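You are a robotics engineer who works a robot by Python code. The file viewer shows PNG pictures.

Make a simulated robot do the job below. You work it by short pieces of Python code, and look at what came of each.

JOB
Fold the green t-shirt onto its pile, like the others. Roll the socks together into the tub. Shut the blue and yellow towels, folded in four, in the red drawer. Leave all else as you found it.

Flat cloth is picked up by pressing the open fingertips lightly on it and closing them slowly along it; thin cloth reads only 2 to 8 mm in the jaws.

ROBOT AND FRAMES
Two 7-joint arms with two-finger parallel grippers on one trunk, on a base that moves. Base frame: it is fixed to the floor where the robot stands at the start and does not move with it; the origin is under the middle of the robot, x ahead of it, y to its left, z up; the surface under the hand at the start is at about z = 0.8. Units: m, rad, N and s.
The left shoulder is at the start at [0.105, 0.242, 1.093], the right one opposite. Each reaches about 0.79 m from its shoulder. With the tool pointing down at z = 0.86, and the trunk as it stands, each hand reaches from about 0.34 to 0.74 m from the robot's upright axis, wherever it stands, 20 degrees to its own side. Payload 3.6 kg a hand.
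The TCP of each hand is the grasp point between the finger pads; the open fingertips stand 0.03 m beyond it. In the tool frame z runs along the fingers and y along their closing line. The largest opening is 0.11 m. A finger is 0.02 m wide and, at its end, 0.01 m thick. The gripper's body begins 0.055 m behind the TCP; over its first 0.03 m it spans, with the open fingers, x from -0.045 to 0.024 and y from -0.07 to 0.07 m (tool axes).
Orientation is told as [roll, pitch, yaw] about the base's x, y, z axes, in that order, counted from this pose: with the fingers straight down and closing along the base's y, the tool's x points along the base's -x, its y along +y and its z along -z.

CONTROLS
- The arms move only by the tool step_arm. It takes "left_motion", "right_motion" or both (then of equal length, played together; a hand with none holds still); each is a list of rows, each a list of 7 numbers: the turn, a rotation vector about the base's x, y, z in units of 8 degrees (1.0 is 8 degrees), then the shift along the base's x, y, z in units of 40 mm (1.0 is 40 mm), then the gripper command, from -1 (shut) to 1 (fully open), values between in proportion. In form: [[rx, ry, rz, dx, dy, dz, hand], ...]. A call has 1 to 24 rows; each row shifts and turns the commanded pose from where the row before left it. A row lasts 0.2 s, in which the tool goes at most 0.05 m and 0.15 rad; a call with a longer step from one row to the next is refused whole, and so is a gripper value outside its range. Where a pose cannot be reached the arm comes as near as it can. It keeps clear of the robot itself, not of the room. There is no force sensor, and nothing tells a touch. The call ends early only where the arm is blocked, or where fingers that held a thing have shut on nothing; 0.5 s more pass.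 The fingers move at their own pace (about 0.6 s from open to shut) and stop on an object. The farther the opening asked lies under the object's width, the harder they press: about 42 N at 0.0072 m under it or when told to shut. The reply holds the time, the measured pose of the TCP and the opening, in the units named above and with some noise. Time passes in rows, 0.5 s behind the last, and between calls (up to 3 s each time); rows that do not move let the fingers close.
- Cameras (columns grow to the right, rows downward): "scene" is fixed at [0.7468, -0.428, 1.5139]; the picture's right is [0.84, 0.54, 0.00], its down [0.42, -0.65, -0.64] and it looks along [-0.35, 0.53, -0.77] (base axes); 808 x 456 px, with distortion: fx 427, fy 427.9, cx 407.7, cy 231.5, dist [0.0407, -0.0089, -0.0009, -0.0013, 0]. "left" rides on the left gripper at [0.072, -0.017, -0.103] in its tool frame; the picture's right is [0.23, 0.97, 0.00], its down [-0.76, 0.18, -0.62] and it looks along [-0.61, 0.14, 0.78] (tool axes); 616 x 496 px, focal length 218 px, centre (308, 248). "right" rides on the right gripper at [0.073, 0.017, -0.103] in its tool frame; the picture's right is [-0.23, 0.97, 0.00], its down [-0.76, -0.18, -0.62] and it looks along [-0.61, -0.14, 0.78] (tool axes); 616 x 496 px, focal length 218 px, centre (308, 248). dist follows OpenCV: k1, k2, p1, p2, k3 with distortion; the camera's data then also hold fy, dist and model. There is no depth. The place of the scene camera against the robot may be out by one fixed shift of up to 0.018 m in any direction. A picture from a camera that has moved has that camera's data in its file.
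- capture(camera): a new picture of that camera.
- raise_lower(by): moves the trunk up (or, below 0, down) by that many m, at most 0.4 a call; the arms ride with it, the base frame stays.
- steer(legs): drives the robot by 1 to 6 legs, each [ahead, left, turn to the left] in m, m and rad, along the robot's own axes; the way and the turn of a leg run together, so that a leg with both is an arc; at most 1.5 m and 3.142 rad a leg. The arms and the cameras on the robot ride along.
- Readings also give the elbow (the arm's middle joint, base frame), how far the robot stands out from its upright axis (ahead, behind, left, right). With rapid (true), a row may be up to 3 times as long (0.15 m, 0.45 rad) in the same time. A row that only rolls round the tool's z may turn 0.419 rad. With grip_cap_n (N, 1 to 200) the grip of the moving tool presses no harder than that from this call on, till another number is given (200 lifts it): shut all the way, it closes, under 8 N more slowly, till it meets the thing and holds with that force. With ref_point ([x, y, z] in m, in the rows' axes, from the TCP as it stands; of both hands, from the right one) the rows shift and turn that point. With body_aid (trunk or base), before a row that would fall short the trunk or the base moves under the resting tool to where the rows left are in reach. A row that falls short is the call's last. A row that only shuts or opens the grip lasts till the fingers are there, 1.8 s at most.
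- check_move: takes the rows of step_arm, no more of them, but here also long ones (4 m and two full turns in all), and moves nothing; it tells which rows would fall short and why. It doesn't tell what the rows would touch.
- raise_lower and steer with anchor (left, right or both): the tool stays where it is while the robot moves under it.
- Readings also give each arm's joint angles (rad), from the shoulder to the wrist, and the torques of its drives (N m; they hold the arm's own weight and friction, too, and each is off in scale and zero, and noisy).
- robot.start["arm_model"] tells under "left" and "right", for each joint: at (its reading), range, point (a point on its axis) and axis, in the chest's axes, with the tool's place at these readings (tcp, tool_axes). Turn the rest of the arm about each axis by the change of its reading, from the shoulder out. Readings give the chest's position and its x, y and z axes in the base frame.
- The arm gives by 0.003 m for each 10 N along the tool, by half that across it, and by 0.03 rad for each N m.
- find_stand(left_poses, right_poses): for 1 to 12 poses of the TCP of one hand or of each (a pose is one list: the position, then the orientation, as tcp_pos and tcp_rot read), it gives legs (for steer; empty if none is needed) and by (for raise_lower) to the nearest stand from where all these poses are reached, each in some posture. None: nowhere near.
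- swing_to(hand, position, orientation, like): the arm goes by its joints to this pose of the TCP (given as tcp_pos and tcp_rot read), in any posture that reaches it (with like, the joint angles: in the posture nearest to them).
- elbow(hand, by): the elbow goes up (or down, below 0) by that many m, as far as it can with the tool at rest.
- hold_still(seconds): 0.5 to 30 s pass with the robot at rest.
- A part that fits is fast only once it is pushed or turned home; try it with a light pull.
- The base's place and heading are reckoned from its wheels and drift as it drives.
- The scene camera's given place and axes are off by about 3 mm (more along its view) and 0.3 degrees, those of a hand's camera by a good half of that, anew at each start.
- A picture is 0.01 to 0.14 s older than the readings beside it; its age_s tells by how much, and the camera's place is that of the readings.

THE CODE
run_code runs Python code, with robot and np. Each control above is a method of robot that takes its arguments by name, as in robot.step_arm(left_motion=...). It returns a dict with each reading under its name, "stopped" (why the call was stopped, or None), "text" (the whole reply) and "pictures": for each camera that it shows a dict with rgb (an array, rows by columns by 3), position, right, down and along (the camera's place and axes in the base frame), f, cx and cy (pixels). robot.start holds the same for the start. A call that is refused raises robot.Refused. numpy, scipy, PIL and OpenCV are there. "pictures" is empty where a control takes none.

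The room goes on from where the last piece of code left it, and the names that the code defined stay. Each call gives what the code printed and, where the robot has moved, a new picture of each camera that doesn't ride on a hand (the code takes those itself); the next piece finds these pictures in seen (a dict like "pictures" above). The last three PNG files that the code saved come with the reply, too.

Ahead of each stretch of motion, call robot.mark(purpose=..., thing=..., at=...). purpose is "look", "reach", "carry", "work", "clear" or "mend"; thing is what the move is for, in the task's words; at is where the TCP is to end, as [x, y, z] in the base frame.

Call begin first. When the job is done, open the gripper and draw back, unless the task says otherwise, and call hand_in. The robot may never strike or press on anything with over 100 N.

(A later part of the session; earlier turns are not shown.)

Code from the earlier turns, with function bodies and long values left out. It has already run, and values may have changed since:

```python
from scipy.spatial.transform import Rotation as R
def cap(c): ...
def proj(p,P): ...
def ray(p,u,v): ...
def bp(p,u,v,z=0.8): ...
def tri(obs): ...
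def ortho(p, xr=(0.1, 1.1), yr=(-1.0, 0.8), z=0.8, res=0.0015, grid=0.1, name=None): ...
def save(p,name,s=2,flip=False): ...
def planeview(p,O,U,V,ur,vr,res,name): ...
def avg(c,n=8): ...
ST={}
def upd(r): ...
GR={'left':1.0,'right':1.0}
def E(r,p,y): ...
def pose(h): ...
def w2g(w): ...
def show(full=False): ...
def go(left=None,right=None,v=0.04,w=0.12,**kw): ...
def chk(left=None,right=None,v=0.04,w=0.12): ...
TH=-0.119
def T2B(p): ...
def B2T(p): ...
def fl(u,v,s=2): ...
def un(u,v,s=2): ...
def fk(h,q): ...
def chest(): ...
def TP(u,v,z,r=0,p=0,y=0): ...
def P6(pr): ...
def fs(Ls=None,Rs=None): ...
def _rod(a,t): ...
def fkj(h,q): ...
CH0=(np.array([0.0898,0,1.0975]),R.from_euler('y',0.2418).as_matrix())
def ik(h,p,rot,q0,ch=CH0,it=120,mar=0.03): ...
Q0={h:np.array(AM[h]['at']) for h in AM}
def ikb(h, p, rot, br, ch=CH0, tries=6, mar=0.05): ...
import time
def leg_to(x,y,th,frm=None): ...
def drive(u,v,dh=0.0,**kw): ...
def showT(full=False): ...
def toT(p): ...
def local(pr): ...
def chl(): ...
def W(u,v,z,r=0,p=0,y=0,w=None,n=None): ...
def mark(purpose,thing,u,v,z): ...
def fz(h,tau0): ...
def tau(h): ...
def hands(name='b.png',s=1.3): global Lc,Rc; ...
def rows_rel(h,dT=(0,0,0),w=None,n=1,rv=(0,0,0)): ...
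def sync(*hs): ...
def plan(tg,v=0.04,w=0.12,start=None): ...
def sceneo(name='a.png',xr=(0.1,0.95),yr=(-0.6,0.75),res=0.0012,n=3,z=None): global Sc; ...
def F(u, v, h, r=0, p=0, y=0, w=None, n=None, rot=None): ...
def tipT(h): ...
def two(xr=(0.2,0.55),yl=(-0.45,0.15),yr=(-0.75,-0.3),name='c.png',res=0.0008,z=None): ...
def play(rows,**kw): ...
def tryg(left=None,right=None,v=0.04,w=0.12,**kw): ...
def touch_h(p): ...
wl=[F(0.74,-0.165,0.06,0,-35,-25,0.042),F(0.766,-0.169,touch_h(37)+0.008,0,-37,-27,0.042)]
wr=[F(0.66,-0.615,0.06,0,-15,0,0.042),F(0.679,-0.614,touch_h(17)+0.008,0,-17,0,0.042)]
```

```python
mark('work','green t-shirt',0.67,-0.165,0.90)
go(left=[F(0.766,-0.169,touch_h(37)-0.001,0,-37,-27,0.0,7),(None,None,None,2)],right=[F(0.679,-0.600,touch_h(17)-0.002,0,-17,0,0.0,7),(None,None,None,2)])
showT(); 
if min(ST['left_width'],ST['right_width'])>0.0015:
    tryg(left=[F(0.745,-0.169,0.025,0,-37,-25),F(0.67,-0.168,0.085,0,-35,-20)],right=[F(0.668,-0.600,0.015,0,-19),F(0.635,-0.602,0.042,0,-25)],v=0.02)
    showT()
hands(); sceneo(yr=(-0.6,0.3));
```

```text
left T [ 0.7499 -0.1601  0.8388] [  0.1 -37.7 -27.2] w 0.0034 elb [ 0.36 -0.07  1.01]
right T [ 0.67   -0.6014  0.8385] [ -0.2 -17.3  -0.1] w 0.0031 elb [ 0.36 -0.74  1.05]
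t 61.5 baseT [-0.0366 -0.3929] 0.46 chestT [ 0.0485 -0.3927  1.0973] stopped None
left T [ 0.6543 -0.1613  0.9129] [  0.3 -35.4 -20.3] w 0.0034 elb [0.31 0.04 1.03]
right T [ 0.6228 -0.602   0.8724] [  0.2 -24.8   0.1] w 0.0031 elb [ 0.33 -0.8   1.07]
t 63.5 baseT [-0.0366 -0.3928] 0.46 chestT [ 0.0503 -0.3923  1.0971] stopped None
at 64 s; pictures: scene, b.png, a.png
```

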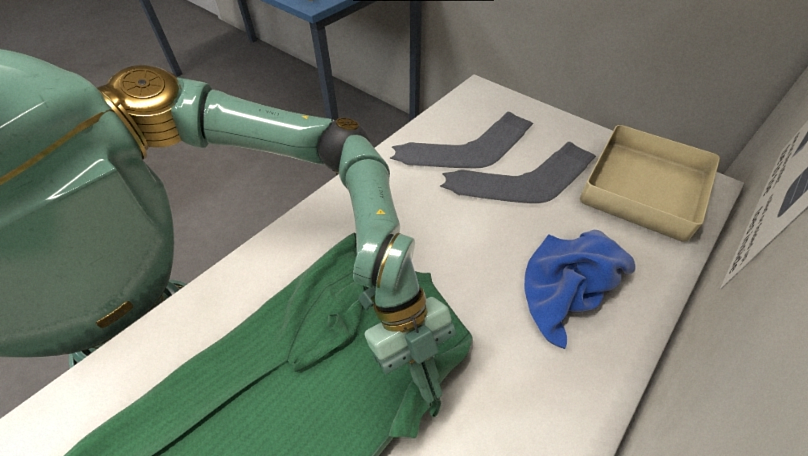

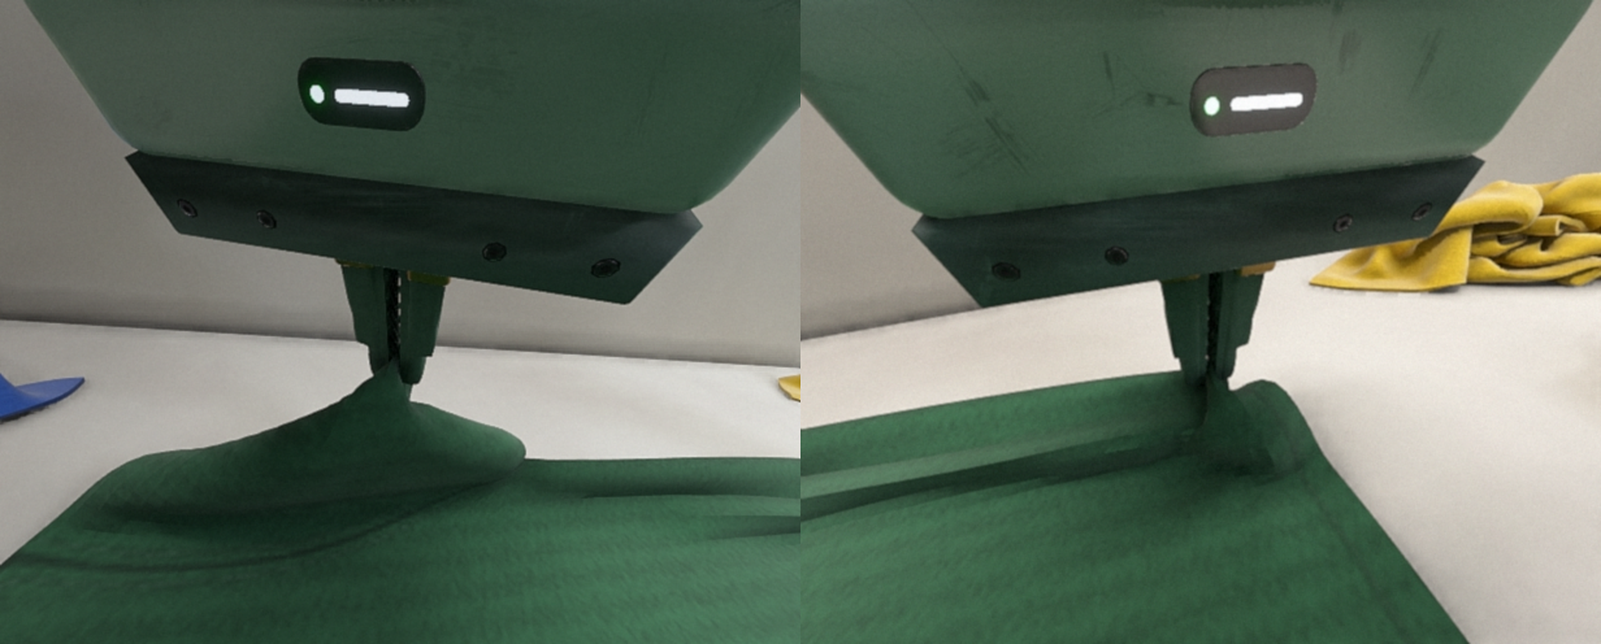

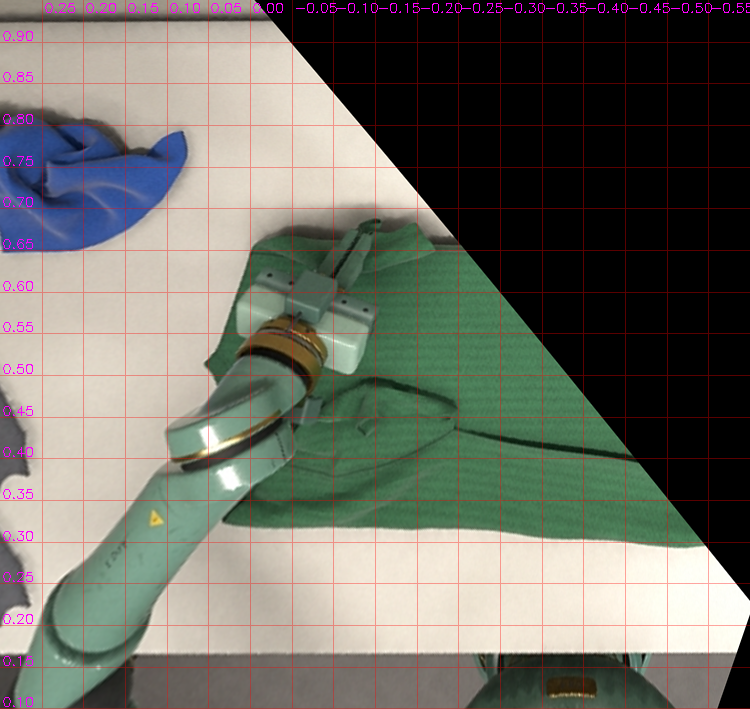

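```python
mark('work','green t-shirt',0.48,-0.165,0.89)
tryg(left=[F(0.59,-0.168,0.15,0,-33,-12),F(0.50,-0.168,0.07,0,-35,-8)],right=[F(0.595,-0.604,0.06,0,-32),F(0.565,-0.606,0.04,0,-42)],v=0.02)
showT(); hands(); sceneo(yr=(-0.6,0.3)); two(xr=(0.4,0.75),yl=(-0.45,0.15),yr=(-0.75,-0.3))
```

```text
left T [ 0.4825 -0.1649  0.8984] [  0.1 -35.1  -8.1] w 0.0034 elb [0.24 0.11 1.03]
right T [ 0.5458 -0.6065  0.8659] [  0.6 -41.9  -0.3] w 0.0031 elb [ 0.28 -0.86  1.05]
t 67.3 baseT [-0.0366 -0.3928] 0.46 chestT [ 0.0501 -0.3923  1.0971] stopped None
at 68 s; pictures: scene, b.png, a.png, c.png
```

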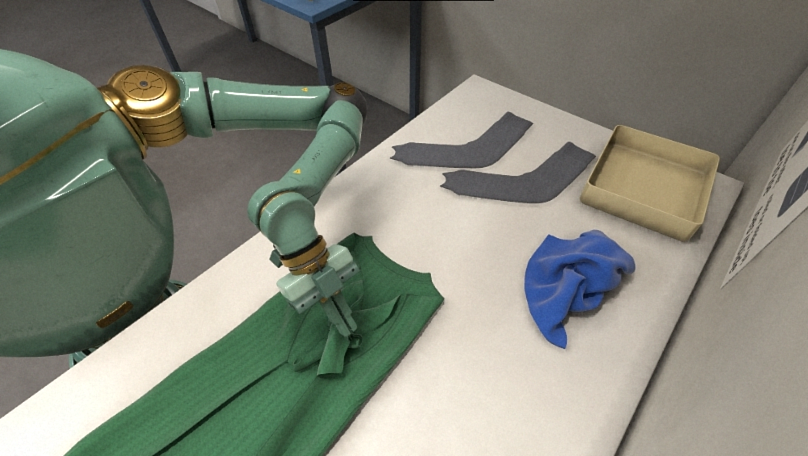

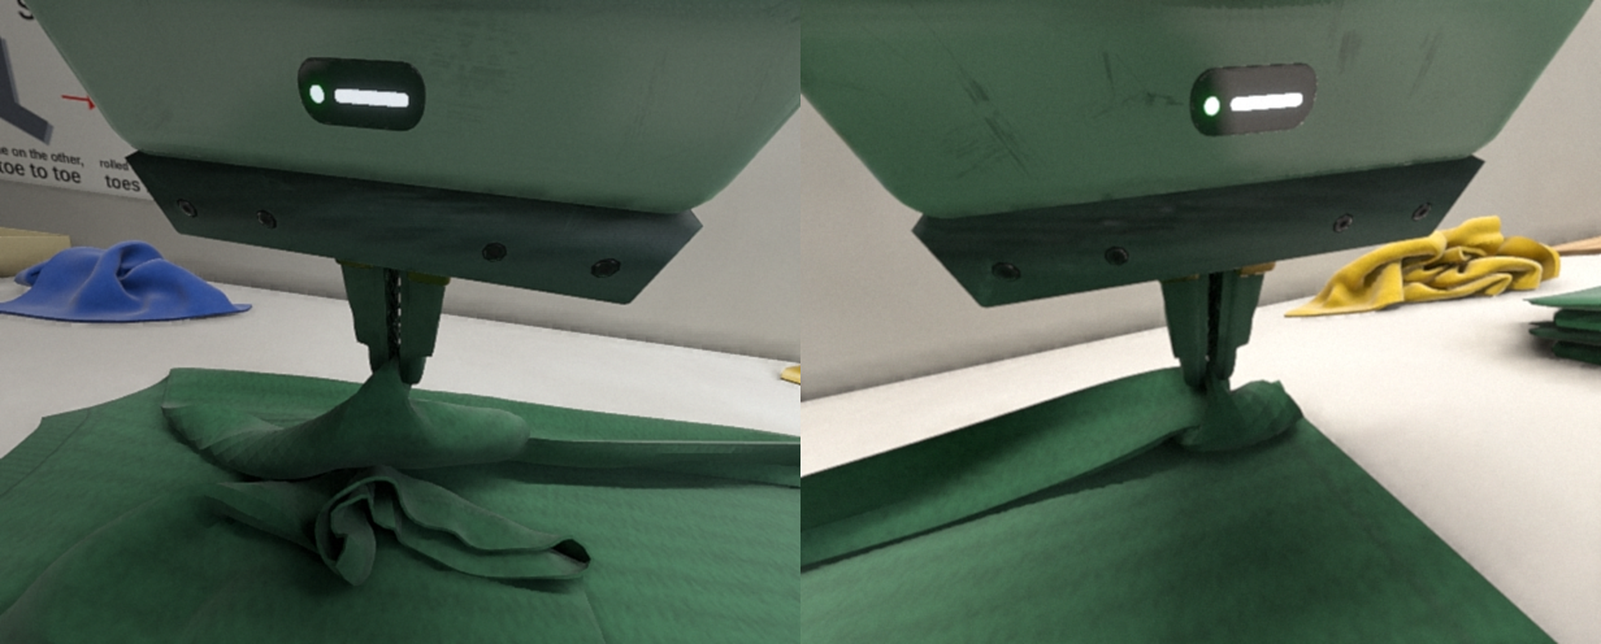

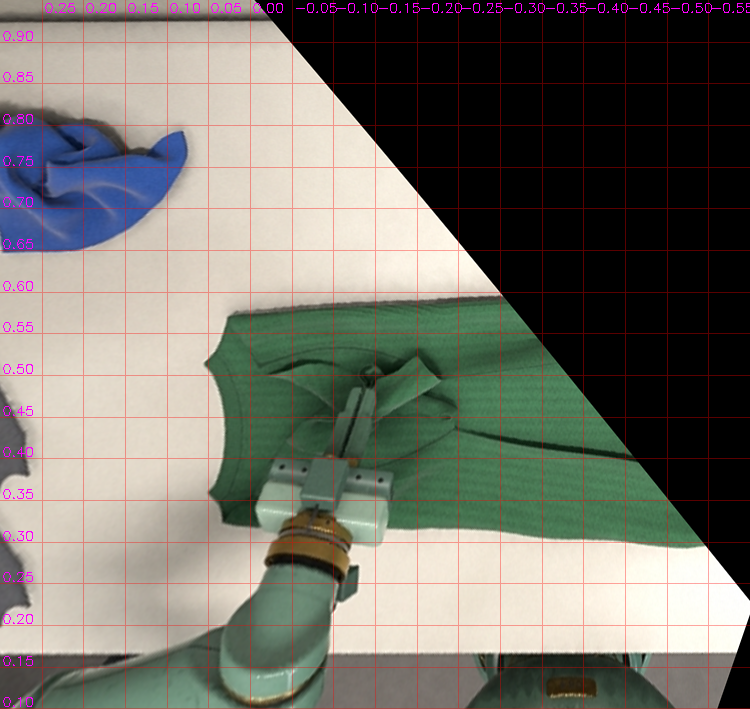

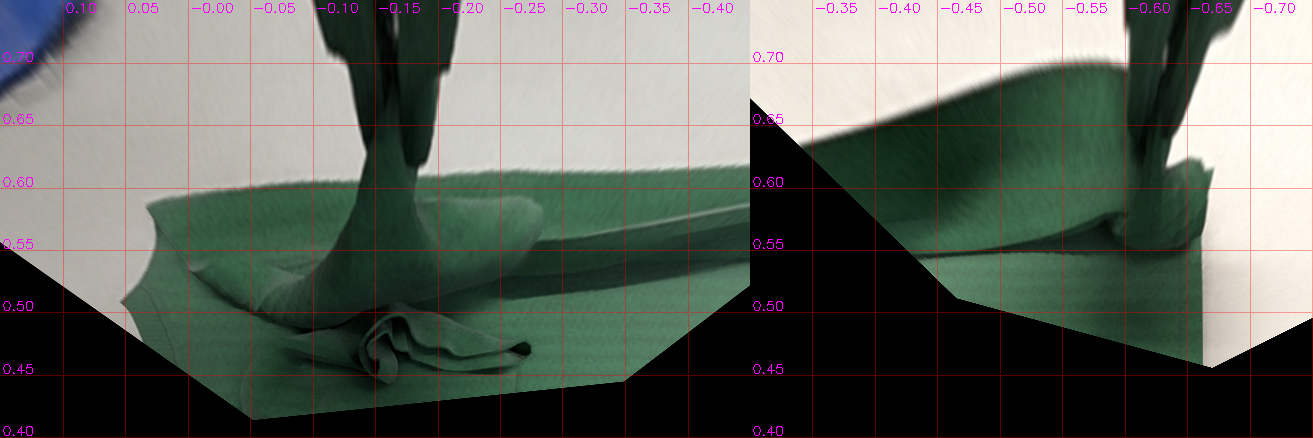

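```python
tryg(left=[F(0.465,-0.168,0.032,0,-35,-8)],right=[F(0.52,-0.608,0.02,0,-45)],v=0.015)
showT(); hands(); sceneo(yr=(-0.6,0.3)); two(xr=(0.4,0.75),yl=(-0.45,0.15),yr=(-0.75,-0.3))
```

```text
left T [ 0.4479 -0.165   0.86  ] [  0.  -35.2  -8.1] w 0.0034 elb [0.22 0.11 1.02]
right T [ 0.4994 -0.6078  0.8446] [  0.  -44.9   0. ] w 0.0031 elb [ 0.26 -0.87  1.04]
t 68.8 baseT [-0.0366 -0.3928] 0.46 chestT [ 0.05   -0.3922  1.0972] stopped None
at 69 s; pictures: scene, b.png, a.png, c.png
```

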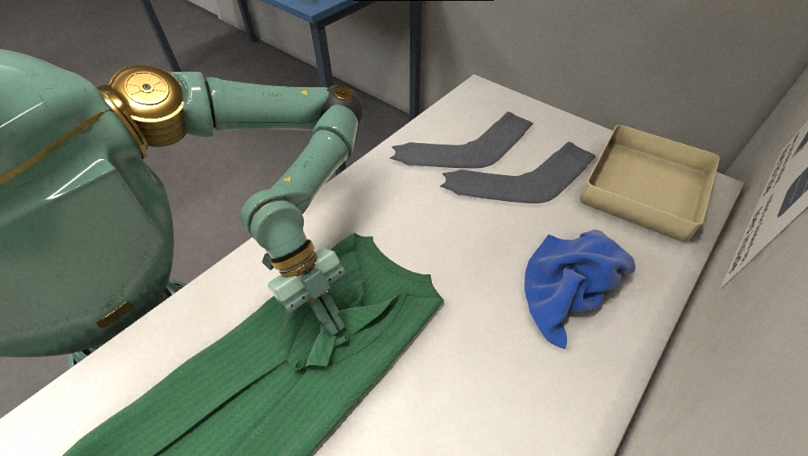

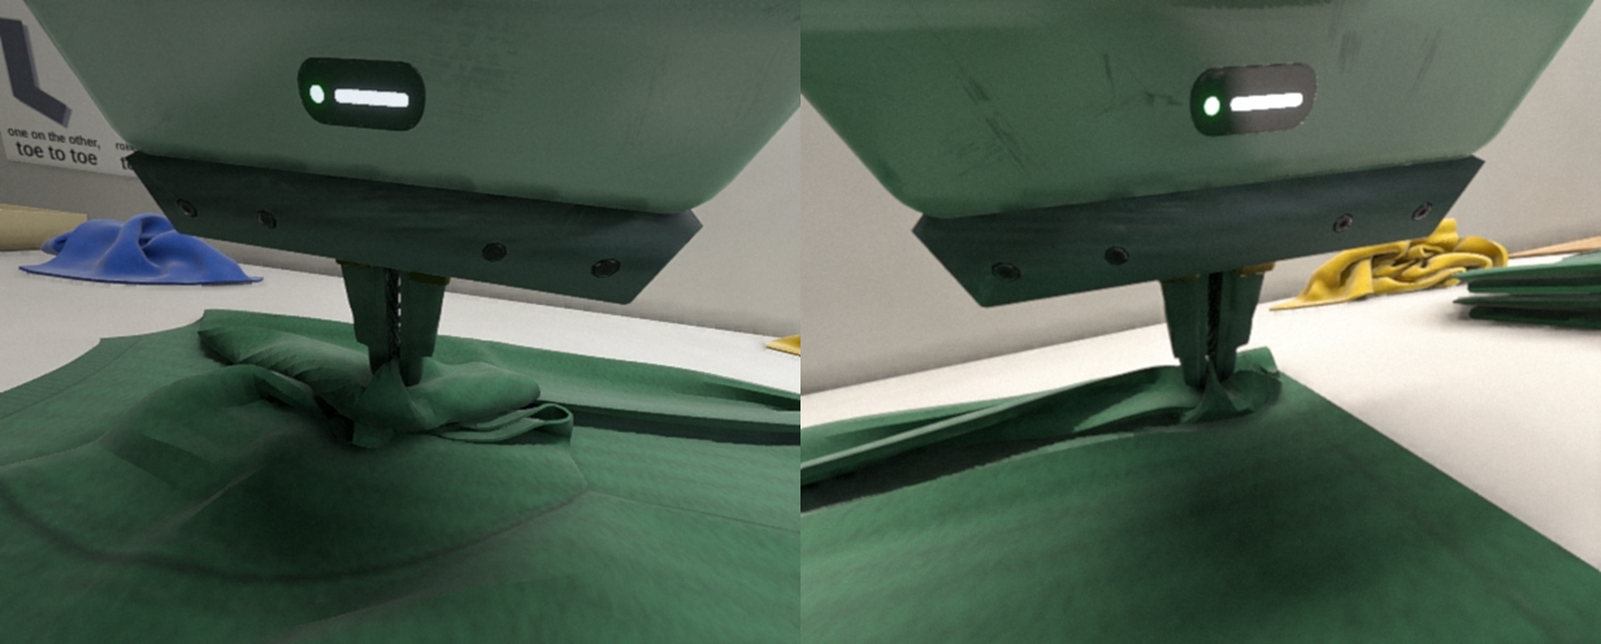

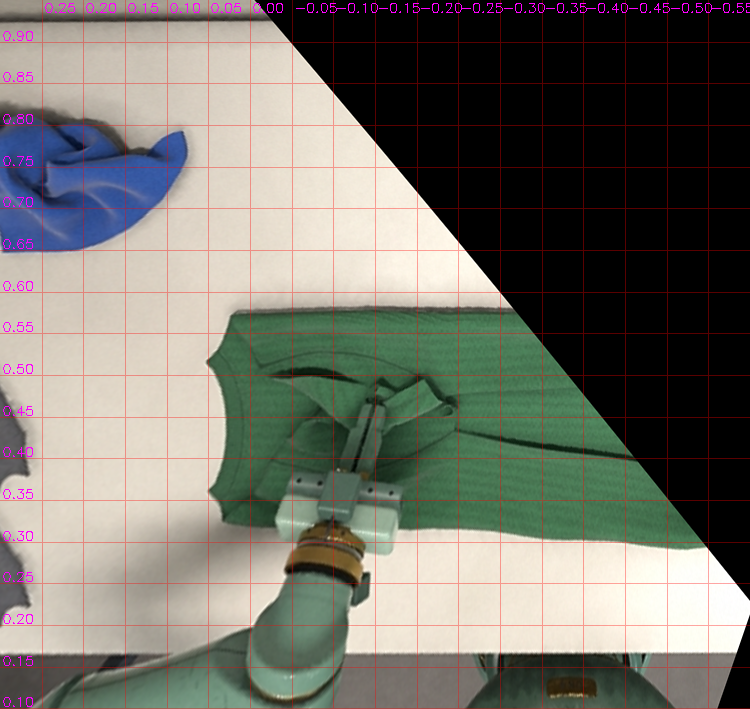

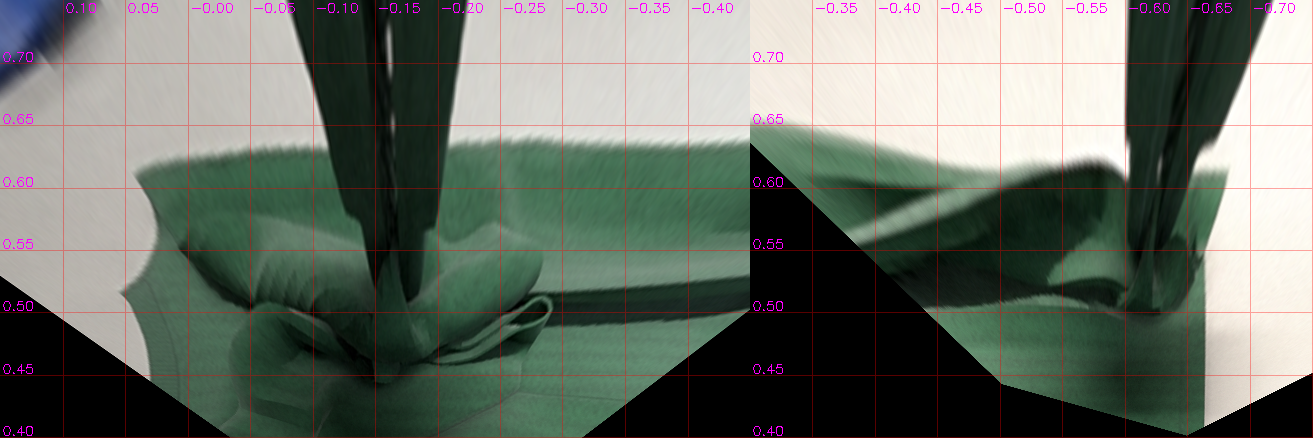

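```python
mark('clear','green t-shirt',0.47,-0.2,0.97)
go(left=[F(0.465,-0.168,0.032,0,-35,-8,0.045,3)],right=[F(0.52,-0.618,0.02,0,-45,0,0.045,3)])
tryg(left=[F(0.455,-0.17,0.07,0,-28,-10),F(0.46,-0.24,0.17,0,-5,-35)],right=[F(0.505,-0.618,0.06,0,-38,0),F(0.40,-0.63,0.16,0,-3,-15)])
showT(); hands(); sceneo(yr=(-0.6,0.3)); two(xr=(0.2,0.7),yl=(-0.5,0.1),yr=(-0.75,-0.3))
```

```text
left T [ 0.4585 -0.2381  1.0043] [ -0.2  -5.2 -35.2] w 0.0453 elb [0.33 0.03 1.12]
right T [ 0.3988 -0.6298  0.9939] [  0.2  -2.7 -14.7] w 0.045 elb [ 0.25 -0.88  1.16]
t 72.3 baseT [-0.0366 -0.3928] 0.46 chestT [ 0.0498 -0.3923  1.0974] stopped None
at 72 s; pictures: scene, b.png, a.png, c.png
```

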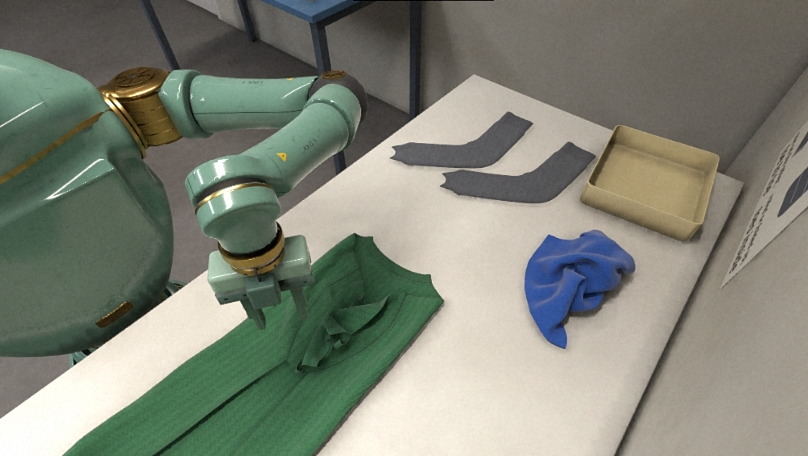

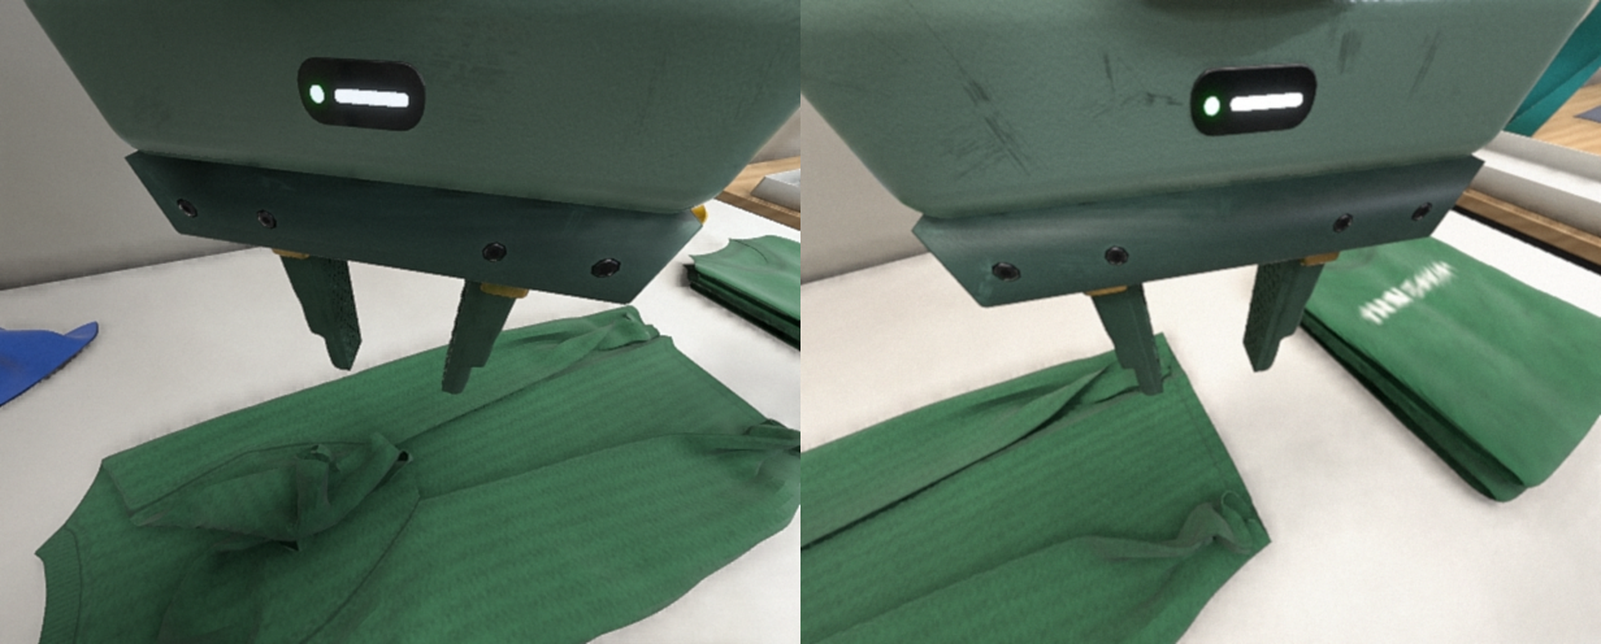

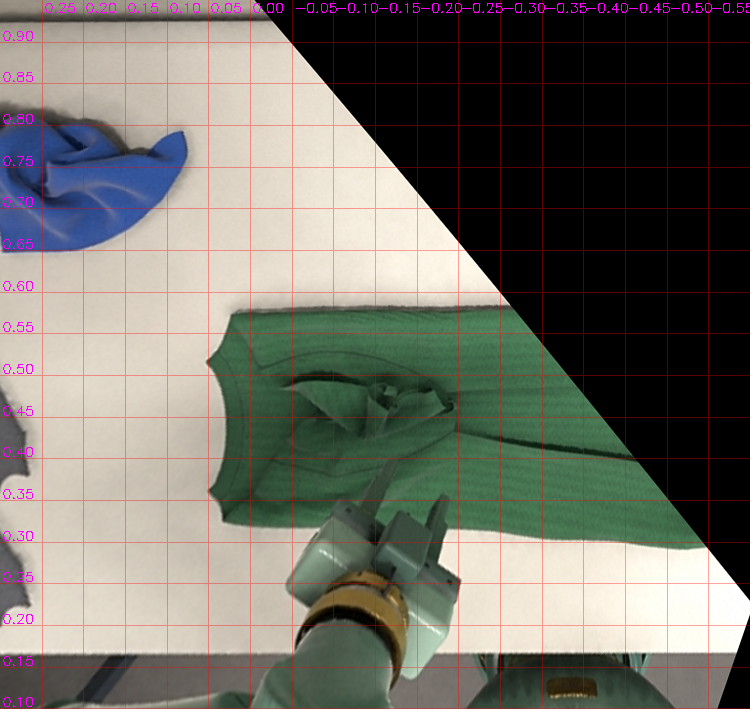

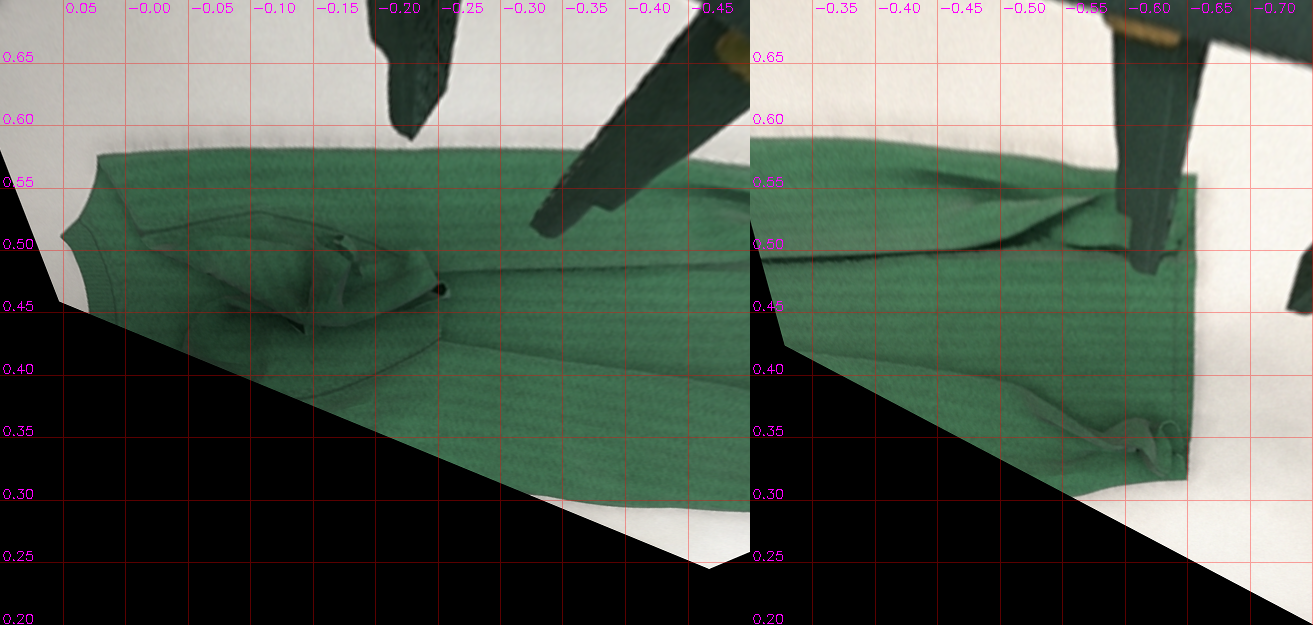

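```python
def segd(a,b,c,d):
    t=np.linspace(0,1,9)[:,None]; A=a+(b-a)*t; C=c+(d-c)*t
    return np.min(np.linalg.norm(A[:,None]-C[None],axis=-1))
QS={'left':np.array([1.9,0.6,-1.6,1.5,2.0,-1.7,1.2]),'right':np.array([1.9,0.6,-1.6,1.5,2.0,-1.7,1.2])}
def feas(base,poses,dz=0.0,mar=0.08):
    # base (ub,vb,dh); poses: dict hand -> waypoint from F/W. returns ok, clearance between arms, joints
    bp_=T2B([base[0],base[1],0]); Rb=R.from_euler('z',TH+np.radians(base[2]))
    ch=(CH0[0]+np.array([-0.25*dz if dz>0 else 0,0,dz]),CH0[1]); out={}; segs={}
    for h,wp in poses.items():
        p=Rb.inv().apply(wp[0]-bp_); r=Rb.inv()*wp[1]; sol=None
        for s in (QS[h],Q0['left'],np.array([1.5,0.4,-1.1,0.8,1.5,-1.2,0.0])):
            q,e,el=ik(h,p,r,s,ch,it=50,mar=mar)
            if e<1e-3 and q[5]<0 and el[2]>0.93: sol=q;break
        if sol is None: return False,0,h
        P,Rm,pts,J=fkj(h,sol); out[h]=sol; segs[h]=[(pts[3],pts[5]),(pts[5],P)]
    cl=min(segd(*a,*b) for a in segs['left'] for b in segs['right']) if len(segs)==2 else 1
    return True,cl,out
def scan(poses,ubs,vbs,dhs,dz=0):
    for dh in dhs:
        for ub in ubs:
            s=''
            for vb in vbs:
                ok,cl,o=feas((ub,vb,dh),poses,dz); s+=(f'{cl*100:3.0f}' if ok else '  '+o[0].upper())
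            print(f'dh {dh:4d} ub {ub:.2f}',s)
    print('vb              ',''.join(f'{v*100:3.0f}'[-3:] for v in vbs))
t1=time.time()
scan({'left':F(0.54,-0.638,0,0,15,-90),'right':F(0.34,-0.634,0,0,15,-90)},[-0.05,-0.1],np.arange(-0.9,-0.1,0.05),[0,-15,-30,-45])
scan({'left':F(0.54,-0.32,0.3,0,-10,-90),'right':F(0.34,-0.32,0.3,0,-10,-90)},[-0.05,-0.1],np.arange(-0.5,0.3,0.05),[0,-15,-30,-45])
scan({'left':F(0.54,0,0.03,0,-40,-90),'right':F(0.34,0,0.03,0,-40,-90)},[-0.05,-0.1],np.arange(-0.2,0.6,0.05),[0,-15,-30,-45])
print(time.time()-t1)
```

```text
dh    0 ub -0.05   R  R  R  R 16  R  L  L  L  L  L  L  L  L  L  L
dh    0 ub -0.10   R  R  R 13 12  L  L  L  L  L  L  L  L  L  L  L
dh  -15 ub -0.05   R  R  R  R  R 18 18 18 17  L  L  L  L  L  L  L
dh  -15 ub -0.10   R  R  R  R  R 16 16 15  L  L  L  L  L  L  L  L
dh  -30 ub -0.05   R  R  R  R  R  R 19 19 19 19 18  L  L  L  L  L
dh  -30 ub -0.10   R  R  R  R  R  R 18 18 18 17  L  L  L  L  L  L
dh  -45 ub -0.05   R  R  R  R  R  R  R  R 20 20 20 19 17  L  L  L
dh  -45 ub -0.10   R  R  R  R  R  R  R  R  R 19 18 17  L  L  L  L
vb               -90-85-80-75-70-65-60-55-50-45-40-35-30-25-20-15
dh    0 ub -0.05   R  R  R  R  R  R  L  L  L  L  L  L  L  L  L  L
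dh    0 ub -0.10   R  R  R  R  L  L  L  L  L  L  L  L  L  L  L  L
dh  -15 ub -0.05   L  L  L  R  R  R  R  R  L  L  L  L  L  L  L  L
dh  -15 ub -0.10   L  R  R  R  R  R  R  L  L  L  L  L  L  L  L  L
dh  -30 ub -0.05   L  L  L  L  R  R  R  R  R  R  L  L  L  L  L  L
dh  -30 ub -0.10   L  L  L  L  R  R  R  R  R  L  L  L  L  L  L  L
dh  -45 ub -0.05   L  L  L  L  L  L  R  R  R  R 19 18  L  L  L  L
dh  -45 ub -0.10   L  L  L  L  L  R  R  R  R  R 17  L  L  L  L  L
vb               -50-45-40-35-30-25-20-15-10 -5 -0  5 10 15 20 25
dh    0 ub -0.05   R  R  R  R  R  R  R  R  R  L  L  L  L  L  L  L
dh    0 ub -0.10   R  R  R  R  R  R  R  R  L  L  L  L  L  L  L  L
dh  -15 ub -0.05   R  R  R  R  R  R  R  R  R  R  R  R  L  L  L  L
dh  -15 ub -0.10   R  R  R  R  R  R  R  R  R  R  R  L  L  L  L  L
dh  -30 ub -0.05   R  R  R  R  R  R  R  R  R  R  R  R  R  R  L  L
dh  -30 ub -0.10   R  R  R  R  R  R  R  R  R  R  R  R  R  L  L  L
dh  -45 ub -0.05   R  R  R  R  R  R  R  R  R  R  R  R 20 20 19  L
dh  -45 ub -0.10   R  R  R  R  R  R  R  R  R  R  R  R 19 18  L  L
vb               -20-15-10 -5 -0  5 10 15 20 25 30 35 40 45 50 55
7.946685314178467
at 72 s; pictures: none, as the robot has not moved
```

```python
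def FR(u,v,h,p,w=None,n=None):  # right hand with mirrored grip; p>0: fingers point to +v
    return F(u,v,h,0,-p,90,w,n)
print('mirrored right')
scan({'left':F(0.54,-0.638,0,0,15,-90),'right':FR(0.34,-0.634,0,15)},[-0.05,-0.1],np.arange(-0.9,-0.1,0.05),[-10,-25,-40])
scan({'left':F(0.54,-0.32,0.29,0,-10,-90),'right':FR(0.34,-0.32,0.29,-10)},[-0.05,-0.1],np.arange(-0.5,0.3,0.05),[-10,-25,-40])
scan({'left':F(0.54,0,0.03,0,-35,-90),'right':FR(0.34,0,0.03,-35)},[-0.05,-0.1],np.arange(-0.2,0.6,0.05),[-10,-25,-40])
print('same')
scan({'left':F(0.54,-0.638,0,0,15,-90),'right':F(0.34,-0.634,0,0,15,-90)},[-0.06,-0.1],np.arange(-0.9,-0.1,0.05),[-50,-60])
scan({'left':F(0.54,-0.32,0.29,0,-10,-90),'right':F(0.34,-0.32,0.29,0,-10,-90)},[-0.06,-0.1],np.arange(-0.5,0.3,0.05),[-50,-60])
scan({'left':F(0.54,0,0.03,0,-35,-90),'right':F(0.34,0,0.03,0,-35,-90)},[-0.06,-0.1],np.arange(-0.2,0.6,0.05),[-50,-60])
```

```text
mirrored right
dh  -10 ub -0.05   R  R  R 17 18 18 18 17  L  L  L  L  L  L  L  L
dh  -10 ub -0.10   R  R  R 15 16 15 14  L  L  L  L  L  L  L  L  L
dh  -25 ub -0.05   R  R  R  R 19 19 19 19 19 18  L  L  L  L  L  L
dh  -25 ub -0.10   R  R  R  R  R 18 18 18 17  L  L  L  L  L  L  L
dh  -40 ub -0.05   R  R  R  R  R  R  R 20 20 20 19 18  L  L  L  L
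dh  -40 ub -0.10   R  R  R  R  R  R  R  R 19 19 18  L  L  L  L  L
vb               -90-85-80-75-70-65-60-55-50-45-40-35-30-25-20-15
dh  -10 ub -0.05   L  R  R  R  R  R  R  L  L  L  L  L  L  L  L  L
dh  -10 ub -0.10   R  R  R  R  R  R  L  L  L  L  L  L  L  L  L  L
dh  -25 ub -0.05   L  L  L  R  R  R  R  R  R  R  L  L  L  L  L  L
dh  -25 ub -0.10   L  L  R  R  R  R  R  R  L  L  L  L  L  L  L  L
dh  -40 ub -0.05   L  L  L  L  L  R  R  R  R  R 19  L  L  L  L  L
dh  -40 ub -0.10   L  L  L  L  R  R  R  R 18 18  L  L  L  L  L  L
vb               -50-45-40-35-30-25-20-15-10 -5 -0  5 10 15 20 25
dh  -10 ub -0.05   R  R  R  R  R 17 17 18 17 17 15  L  L  L  L  L
dh  -10 ub -0.10   R  R  R  R  R 15 15 15 15  L  L  L  L  L  L  L
dh  -25 ub -0.05   R  R  R  R  R  R  R 19 19 19 19 18 17  L  L  L
dh  -25 ub -0.10   R  R  R  R  R  R  R 18 18 18 17 15  L  L  L  L
dh  -40 ub -0.05   R  R  R  R  R  R  R  R  R 20 20 20 19 19  L  L
dh  -40 ub -0.10   R  R  R  R  R  R  R  R  R  R 19 19 18 16  L  L
vb               -20-15-10 -5 -0  5 10 15 20 25 30 35 40 45 50 55
same
dh  -50 ub -0.06   R  R  R  R  R  R  R  R  R 20 20 19 18  L  L  L
dh  -50 ub -0.10   R  R  R  R  R  R  R  R  R  R 19 18  L  L  L  L
dh  -60 ub -0.06   R  R  R  R  R  R  R  R  R  R  R  R  R  R  L  L
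dh  -60 ub -0.10   R  R  R  R  R  R  R  R  R  R  R  R  R  L  L  L
vb               -90-85-80-75-70-65-60-55-50-45-40-35-30-25-20-15
dh  -50 ub -0.06   L  L  L  L  L  L  R  R  R  R 20 19  L  L  L  L
dh  -50 ub -0.10   L  L  L  L  L  R  R  R  R  R  R  R  L  L  L  L
dh  -60 ub -0.06   L  L  L  L  L  L  L  L  R  R  R  R  R  L  L  L
dh  -60 ub -0.10   L  L  L  L  L  L  L  R  R  R  R  R  R  L  L  L
vb               -50-45-40-35-30-25-20-15-10 -5 -0  5 10 15 20 25
dh  -50 ub -0.06   R  R  R  R  R  R  R  R  R  R  R  R 20 20 19  L
dh  -50 ub -0.10   R  R  R  R  R  R  R  R  R  R  R  R  R 19 17  L
dh  -60 ub -0.06   R  R  R  R  R  R  R  R  R  R  R  R  R  R  R  R
dh  -60 ub -0.10   R  R  R  R  R  R  R  R  R  R  R  R  R  R  R  R
vb               -20-15-10 -5 -0  5 10 15 20 25 30 35 40 45 50 55
at 72 s; pictures: none, as the robot has not moved
```

```python
def G(u,v,h,tv=0,tu=0,yaw=0,w=None,n=None):
    # tv>0: fingers lean to +v; tu>0: fingers lean to +u; yaw about the tool's own axis
    return F(u,v,h,w=w,n=n,rot=R.from_euler('x',tv,degrees=True)*R.from_euler('y',-tu,degrees=True)*R.from_euler('z',yaw,degrees=True))
def offs(h,tv,tu,yl,yr,dh,ub,dz=0,ul=0.54,ur=0.34):
    s=''
    for o in np.arange(-0.25,0.46,0.05):
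        ok,cl,x=feas((ub,o,dh),{'left':G(ul,0,h,tv,tu,yl),'right':G(ur,0,h,tv,tu,yr)},dz,mar=0.05); s+=(f'{cl*100:3.0f}' if ok else '  '+x[0].upper())
    return s
print(' '*36+''.join(f'{v*100:3.0f}'[-3:] for v in np.arange(-0.25,0.46,0.05)))
for dh in(0,-15,-30):
  for h,tv,tu in[(0,0,0),(0,15,0),(0.15,0,0),(0.15,0,15),(0.29,0,0),(0.29,0,15),(0.29,0,30),(0.03,-20,0)]:
    print(f'dh {dh:4d} h {h:.2f} tv {tv:4d} tu {tu:4d}   ',offs(h,tv,tu,0,0,dh,-0.05))
```

```text
-25-20-15-10 -5 -0  5 10 15 20 25 30 35 40 45
dh    0 h 0.00 tv    0 tu    0      R  R 15 16 16 16 16 14  L  L  L  L  L  L  L
dh    0 h 0.00 tv   15 tu    0      R 15 16 16 16 16  L  L  L  L  L  L  L  L  L
dh    0 h 0.15 tv    0 tu    0      R  R 15 15 16 16 16  L  L  L  L  L  L  L  L
dh    0 h 0.15 tv    0 tu   15      R  R 16 17 17 18 18 17  L  L  L  L  L  L  L
dh    0 h 0.29 tv    0 tu    0      R  R 13  R  R  R  L  L  L  L  L  L  L  L  L
dh    0 h 0.29 tv    0 tu   15      R  R 15 16 16 16 16 15  L  L  L  L  L  L  L
dh    0 h 0.29 tv    0 tu   30      R  R 15 16 16 16 16 16 15  L  L  L  L  L  L
dh    0 h 0.03 tv  -20 tu    0      R  R  R 14 15 16 16 16 16  L  L  L  L  L  L
dh  -15 h 0.00 tv    0 tu    0      R  R  R  R 18 18 19 18 18 17  L  L  L  L  L
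dh  -15 h 0.00 tv   15 tu    0      R  R  R 18 18 19 18 18 16  L  L  L  L  L  L
dh  -15 h 0.15 tv    0 tu    0      R  R  R  R 18 18 18 18 18 16  L  L  L  L  L
dh  -15 h 0.15 tv    0 tu   15      R  R  R  R 19 19 19 19 19 18 17  L  L  L  L
dh  -15 h 0.29 tv    0 tu    0      L  L  L  L  L  R  R  R  R  L  L  L  L  L  L
dh  -15 h 0.29 tv    0 tu   15      R  R  R 17 18 18 18 18 18 17  L  L  L  L  L
dh  -15 h 0.29 tv    0 tu   30      R  R  R 16 17 17 17 17 17 17 16  L  L  L  L
dh  -15 h 0.03 tv  -20 tu    0      R  R  R  R  R 18 18 18 18 18 18  L  L  L  L
dh  -30 h 0.00 tv    0 tu    0      R  R  R  R  R  R 19 20 20 19 19 18  L  L  L
dh  -30 h 0.00 tv   15 tu    0      R  R  R  R  R 19 20 20 19 19 17  L  L  L  L
dh  -30 h 0.15 tv    0 tu    0      R  R  R  R  R  R 19 19 19 19 19 17  L  L  L
dh  -30 h 0.15 tv    0 tu   15      R  R  R  R  R 19 19 19 19 19 19 19 17  L  L
dh  -30 h 0.29 tv    0 tu    0      L  L  L  L  L  L  L  R  R  R  R  L  L  L  L
dh  -30 h 0.29 tv    0 tu   15      R  L  R  R  R 19 19 19 19 19 18 17  L  L  L
dh  -30 h 0.29 tv    0 tu   30      R  R  R  R  R 17 17 17 17 17 17 17  L  L  L
dh  -30 h 0.03 tv  -20 tu    0      R  R  R  R  R  R  R 19 20 20 20 19 19  L  L
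at 72 s; pictures: none, as the robot has not moved
```

```python
mark('reach','green t-shirt',0.44,-0.62,0.88)
drive(-0.055,-0.46,-15); sync(); showT()
tryg(left=[G(0.54,-0.62,0.07,w=0.042)],right=[G(0.338,-0.62,0.07,w=0.042)])
showT(True); hands(); two(xr=(0.25,0.65),yl=(-0.75,-0.4),yr=(-0.75,-0.4),res=0.0006)
```

```text
left T [ 0.4631 -0.4407  1.0036] [ -0.2  -5.3 -50.2] w 0.0453 elb [ 0.4  -0.15  1.12]
right T [ 0.3038 -0.8041  0.9937] [  0.2  -2.8 -29.9] w 0.045 elb [ 0.1  -1.01  1.16]
t 74.0 baseT [-0.0535 -0.4641] -14.95 chestT [ 0.0288 -0.4839  1.0974] stopped None
left T [ 0.5393 -0.6198  0.9037] [0.4 0.2 0.1] w 0.0425 elb [ 0.4  -0.37  1.09]
   q [1.813, -0.007, -1.574, 0.909, 2.196, -1.92, 1.799] tau [15.75, 1.49, 6.11, 0.64, -0.05, 0.09, -0.17]
right T [ 0.3379 -0.6196  0.9035] [-0.2  0.   0.1] w 0.0422 elb [ 0.25 -0.89  1.11]
   q [1.881, 0.407, -1.644, 2.025, 2.18, -1.82, 1.922] tau [13.32, 0.74, 7.37, -0.29, 0.12, 0.16, -0.03]
t 76.1 baseT [-0.0534 -0.464 ] -14.95 chestT [ 0.0283 -0.4842  1.0983] stopped None
at 76 s; pictures: scene, b.png, c.png
```

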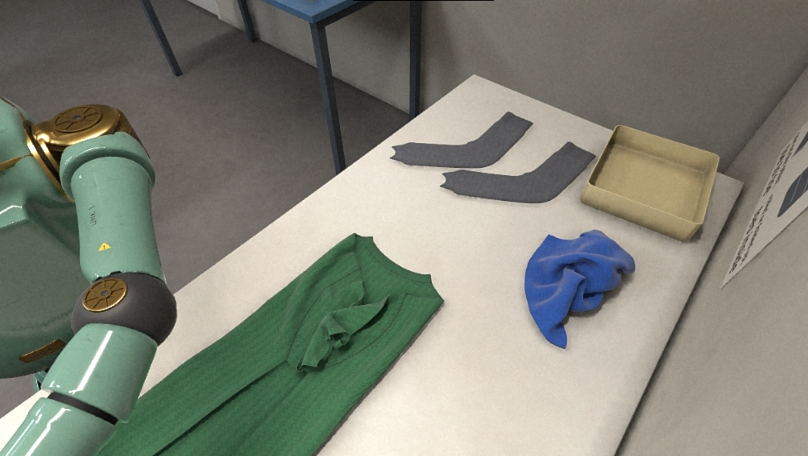

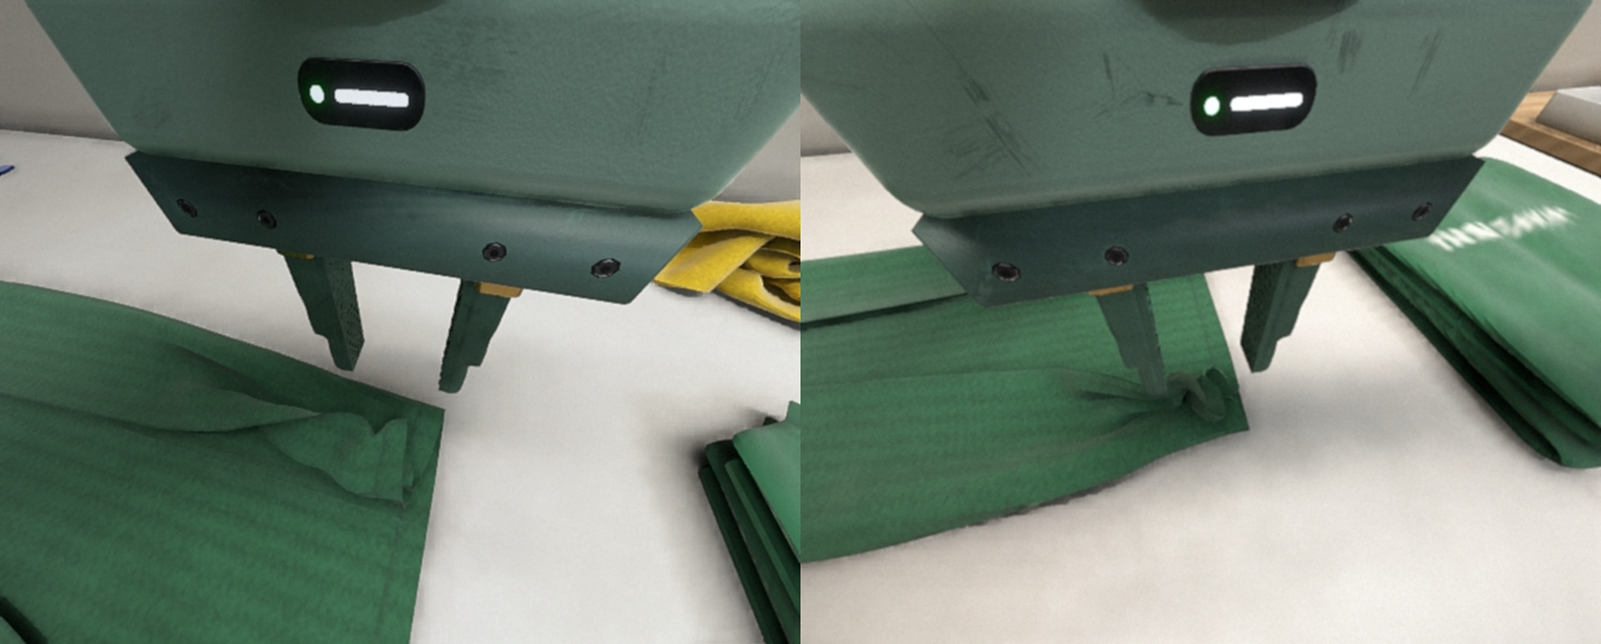

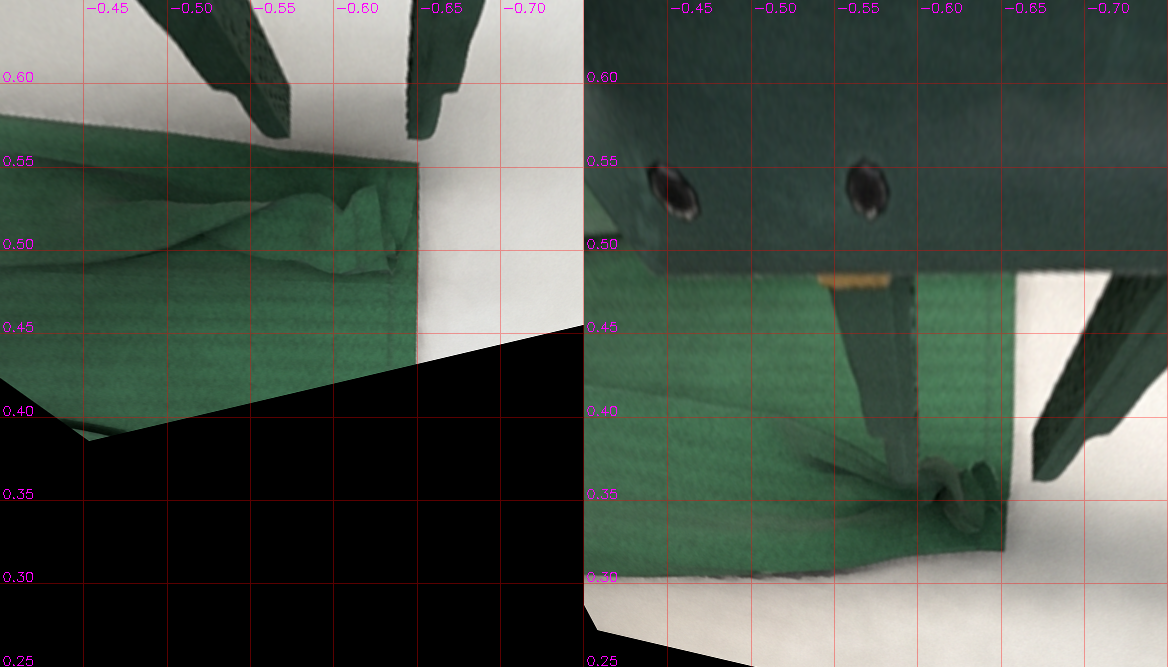

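```python
def pinch(hs,pre,press,closed,n=7):
    # hs: hands; pre/press/closed: dict of waypoints
    ok=tryg(**{h:pre[h] for h in hs},v=0.03)
    if not ok: return False
    t0={h:tau(h) for h in hs}
    go(**{h:[press[h]] for h in hs})
    print('press',{h:(fz(h,t0[h]).round(1),tipT(h).round(4)) for h in hs})
    if closed:
        go(**{h:[closed[h][:3]+(n,),(None,None,None,2)] for h in hs})
        print('closed',{h:(fz(h,t0[h]).round(1),ST[h+'_width']) for h in hs})
    return True
mark('reach','green t-shirt',0.44,-0.616,0.835)
pinch(['left','right'],{'left':[G(0.53,-0.616,0.02,w=0.046)],'right':[G(0.342,-0.616,0.02,w=0.046)]},
  {'left':G(0.53,-0.616,0.000,w=0.046,n=4),'right':G(0.342,-0.616,-0.001,w=0.046,n=4)},None)
hands()
```

```text
press {'left': (array([ 0.1,  1.8, 11.7]), array([ 0.5297, -0.6163,  0.0049])), 'right': (array([ 0.1, -0.9, 13.2]), array([ 0.3423, -0.616 ,  0.0047]))}
at 78 s; pictures: scene, b.png
```

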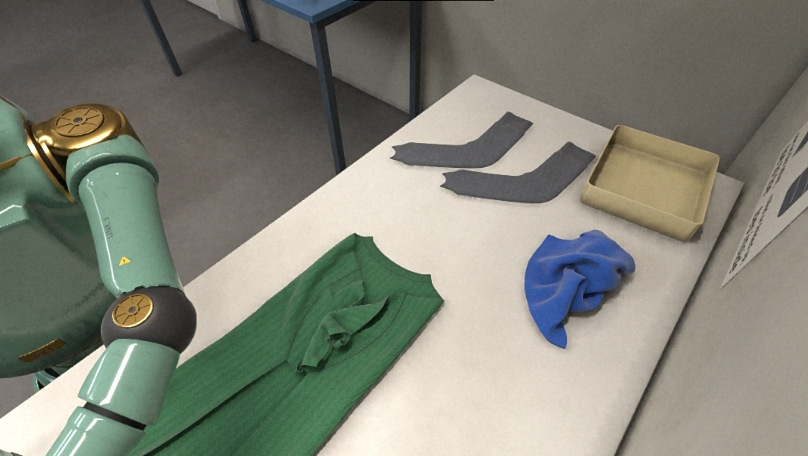

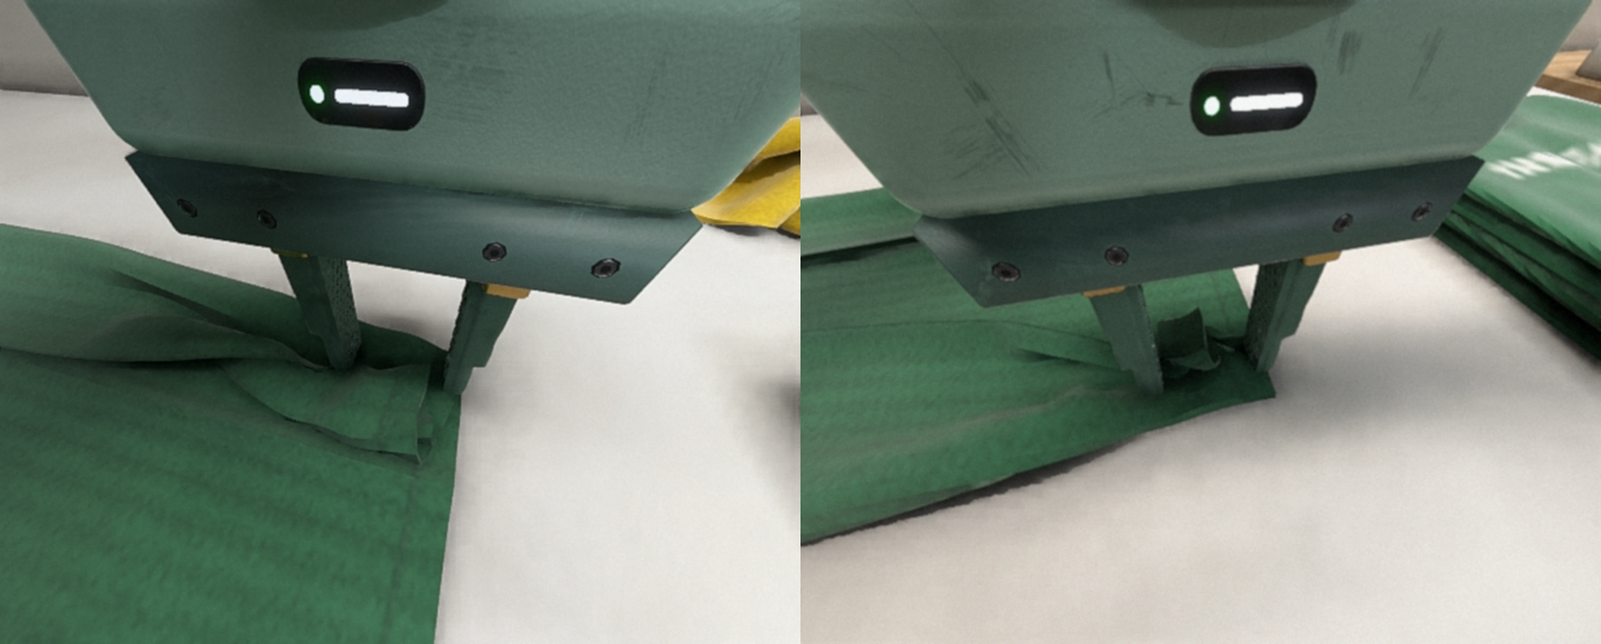

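```python
mark('work','green t-shirt',0.44,-0.58,0.92)
go(left=[G(0.53,-0.616,-0.001,3,w=0.046,n=1),G(0.53,-0.598,0.0,3,w=0.0,n=8),(None,None,None,2)],right=[G(0.342,-0.616,-0.002,3,w=0.046,n=1),G(0.342,-0.598,-0.001,3,w=0.0,n=8),(None,None,None,2)])
showT(); hands('a.png')
if min(ST['left_width'],ST['right_width'])>0.002:
    tryg(left=[G(0.53,-0.59,0.08,0,3)],right=[G(0.342,-0.59,0.08,0,3)],v=0.02); showT(); hands()
```

```text
left T [ 0.529  -0.6016  0.8385] [2.9 0.  0.1] w 0.0062 elb [ 0.41 -0.35  1.06]
right T [ 0.3423 -0.6016  0.8378] [ 3.1 -0.2 -0. ] w 0.0065 elb [ 0.25 -0.88  1.05]
t 80.7 baseT [-0.0534 -0.464 ] -14.95 chestT [ 0.0275 -0.4845  1.0971] stopped None
left T [ 0.529  -0.5907  0.9139] [ 0.  -3.1  0.1] w 0.0059 elb [ 0.42 -0.32  1.1 ]
right T [ 0.3411 -0.5911  0.9141] [-0.1 -2.7 -0.1] w 0.0059 elb [ 0.26 -0.87  1.12]
t 82.3 baseT [-0.0534 -0.464 ] -14.95 chestT [ 0.0289 -0.4844  1.0975] stopped None
at 82 s; pictures: scene, a.png, b.png
```

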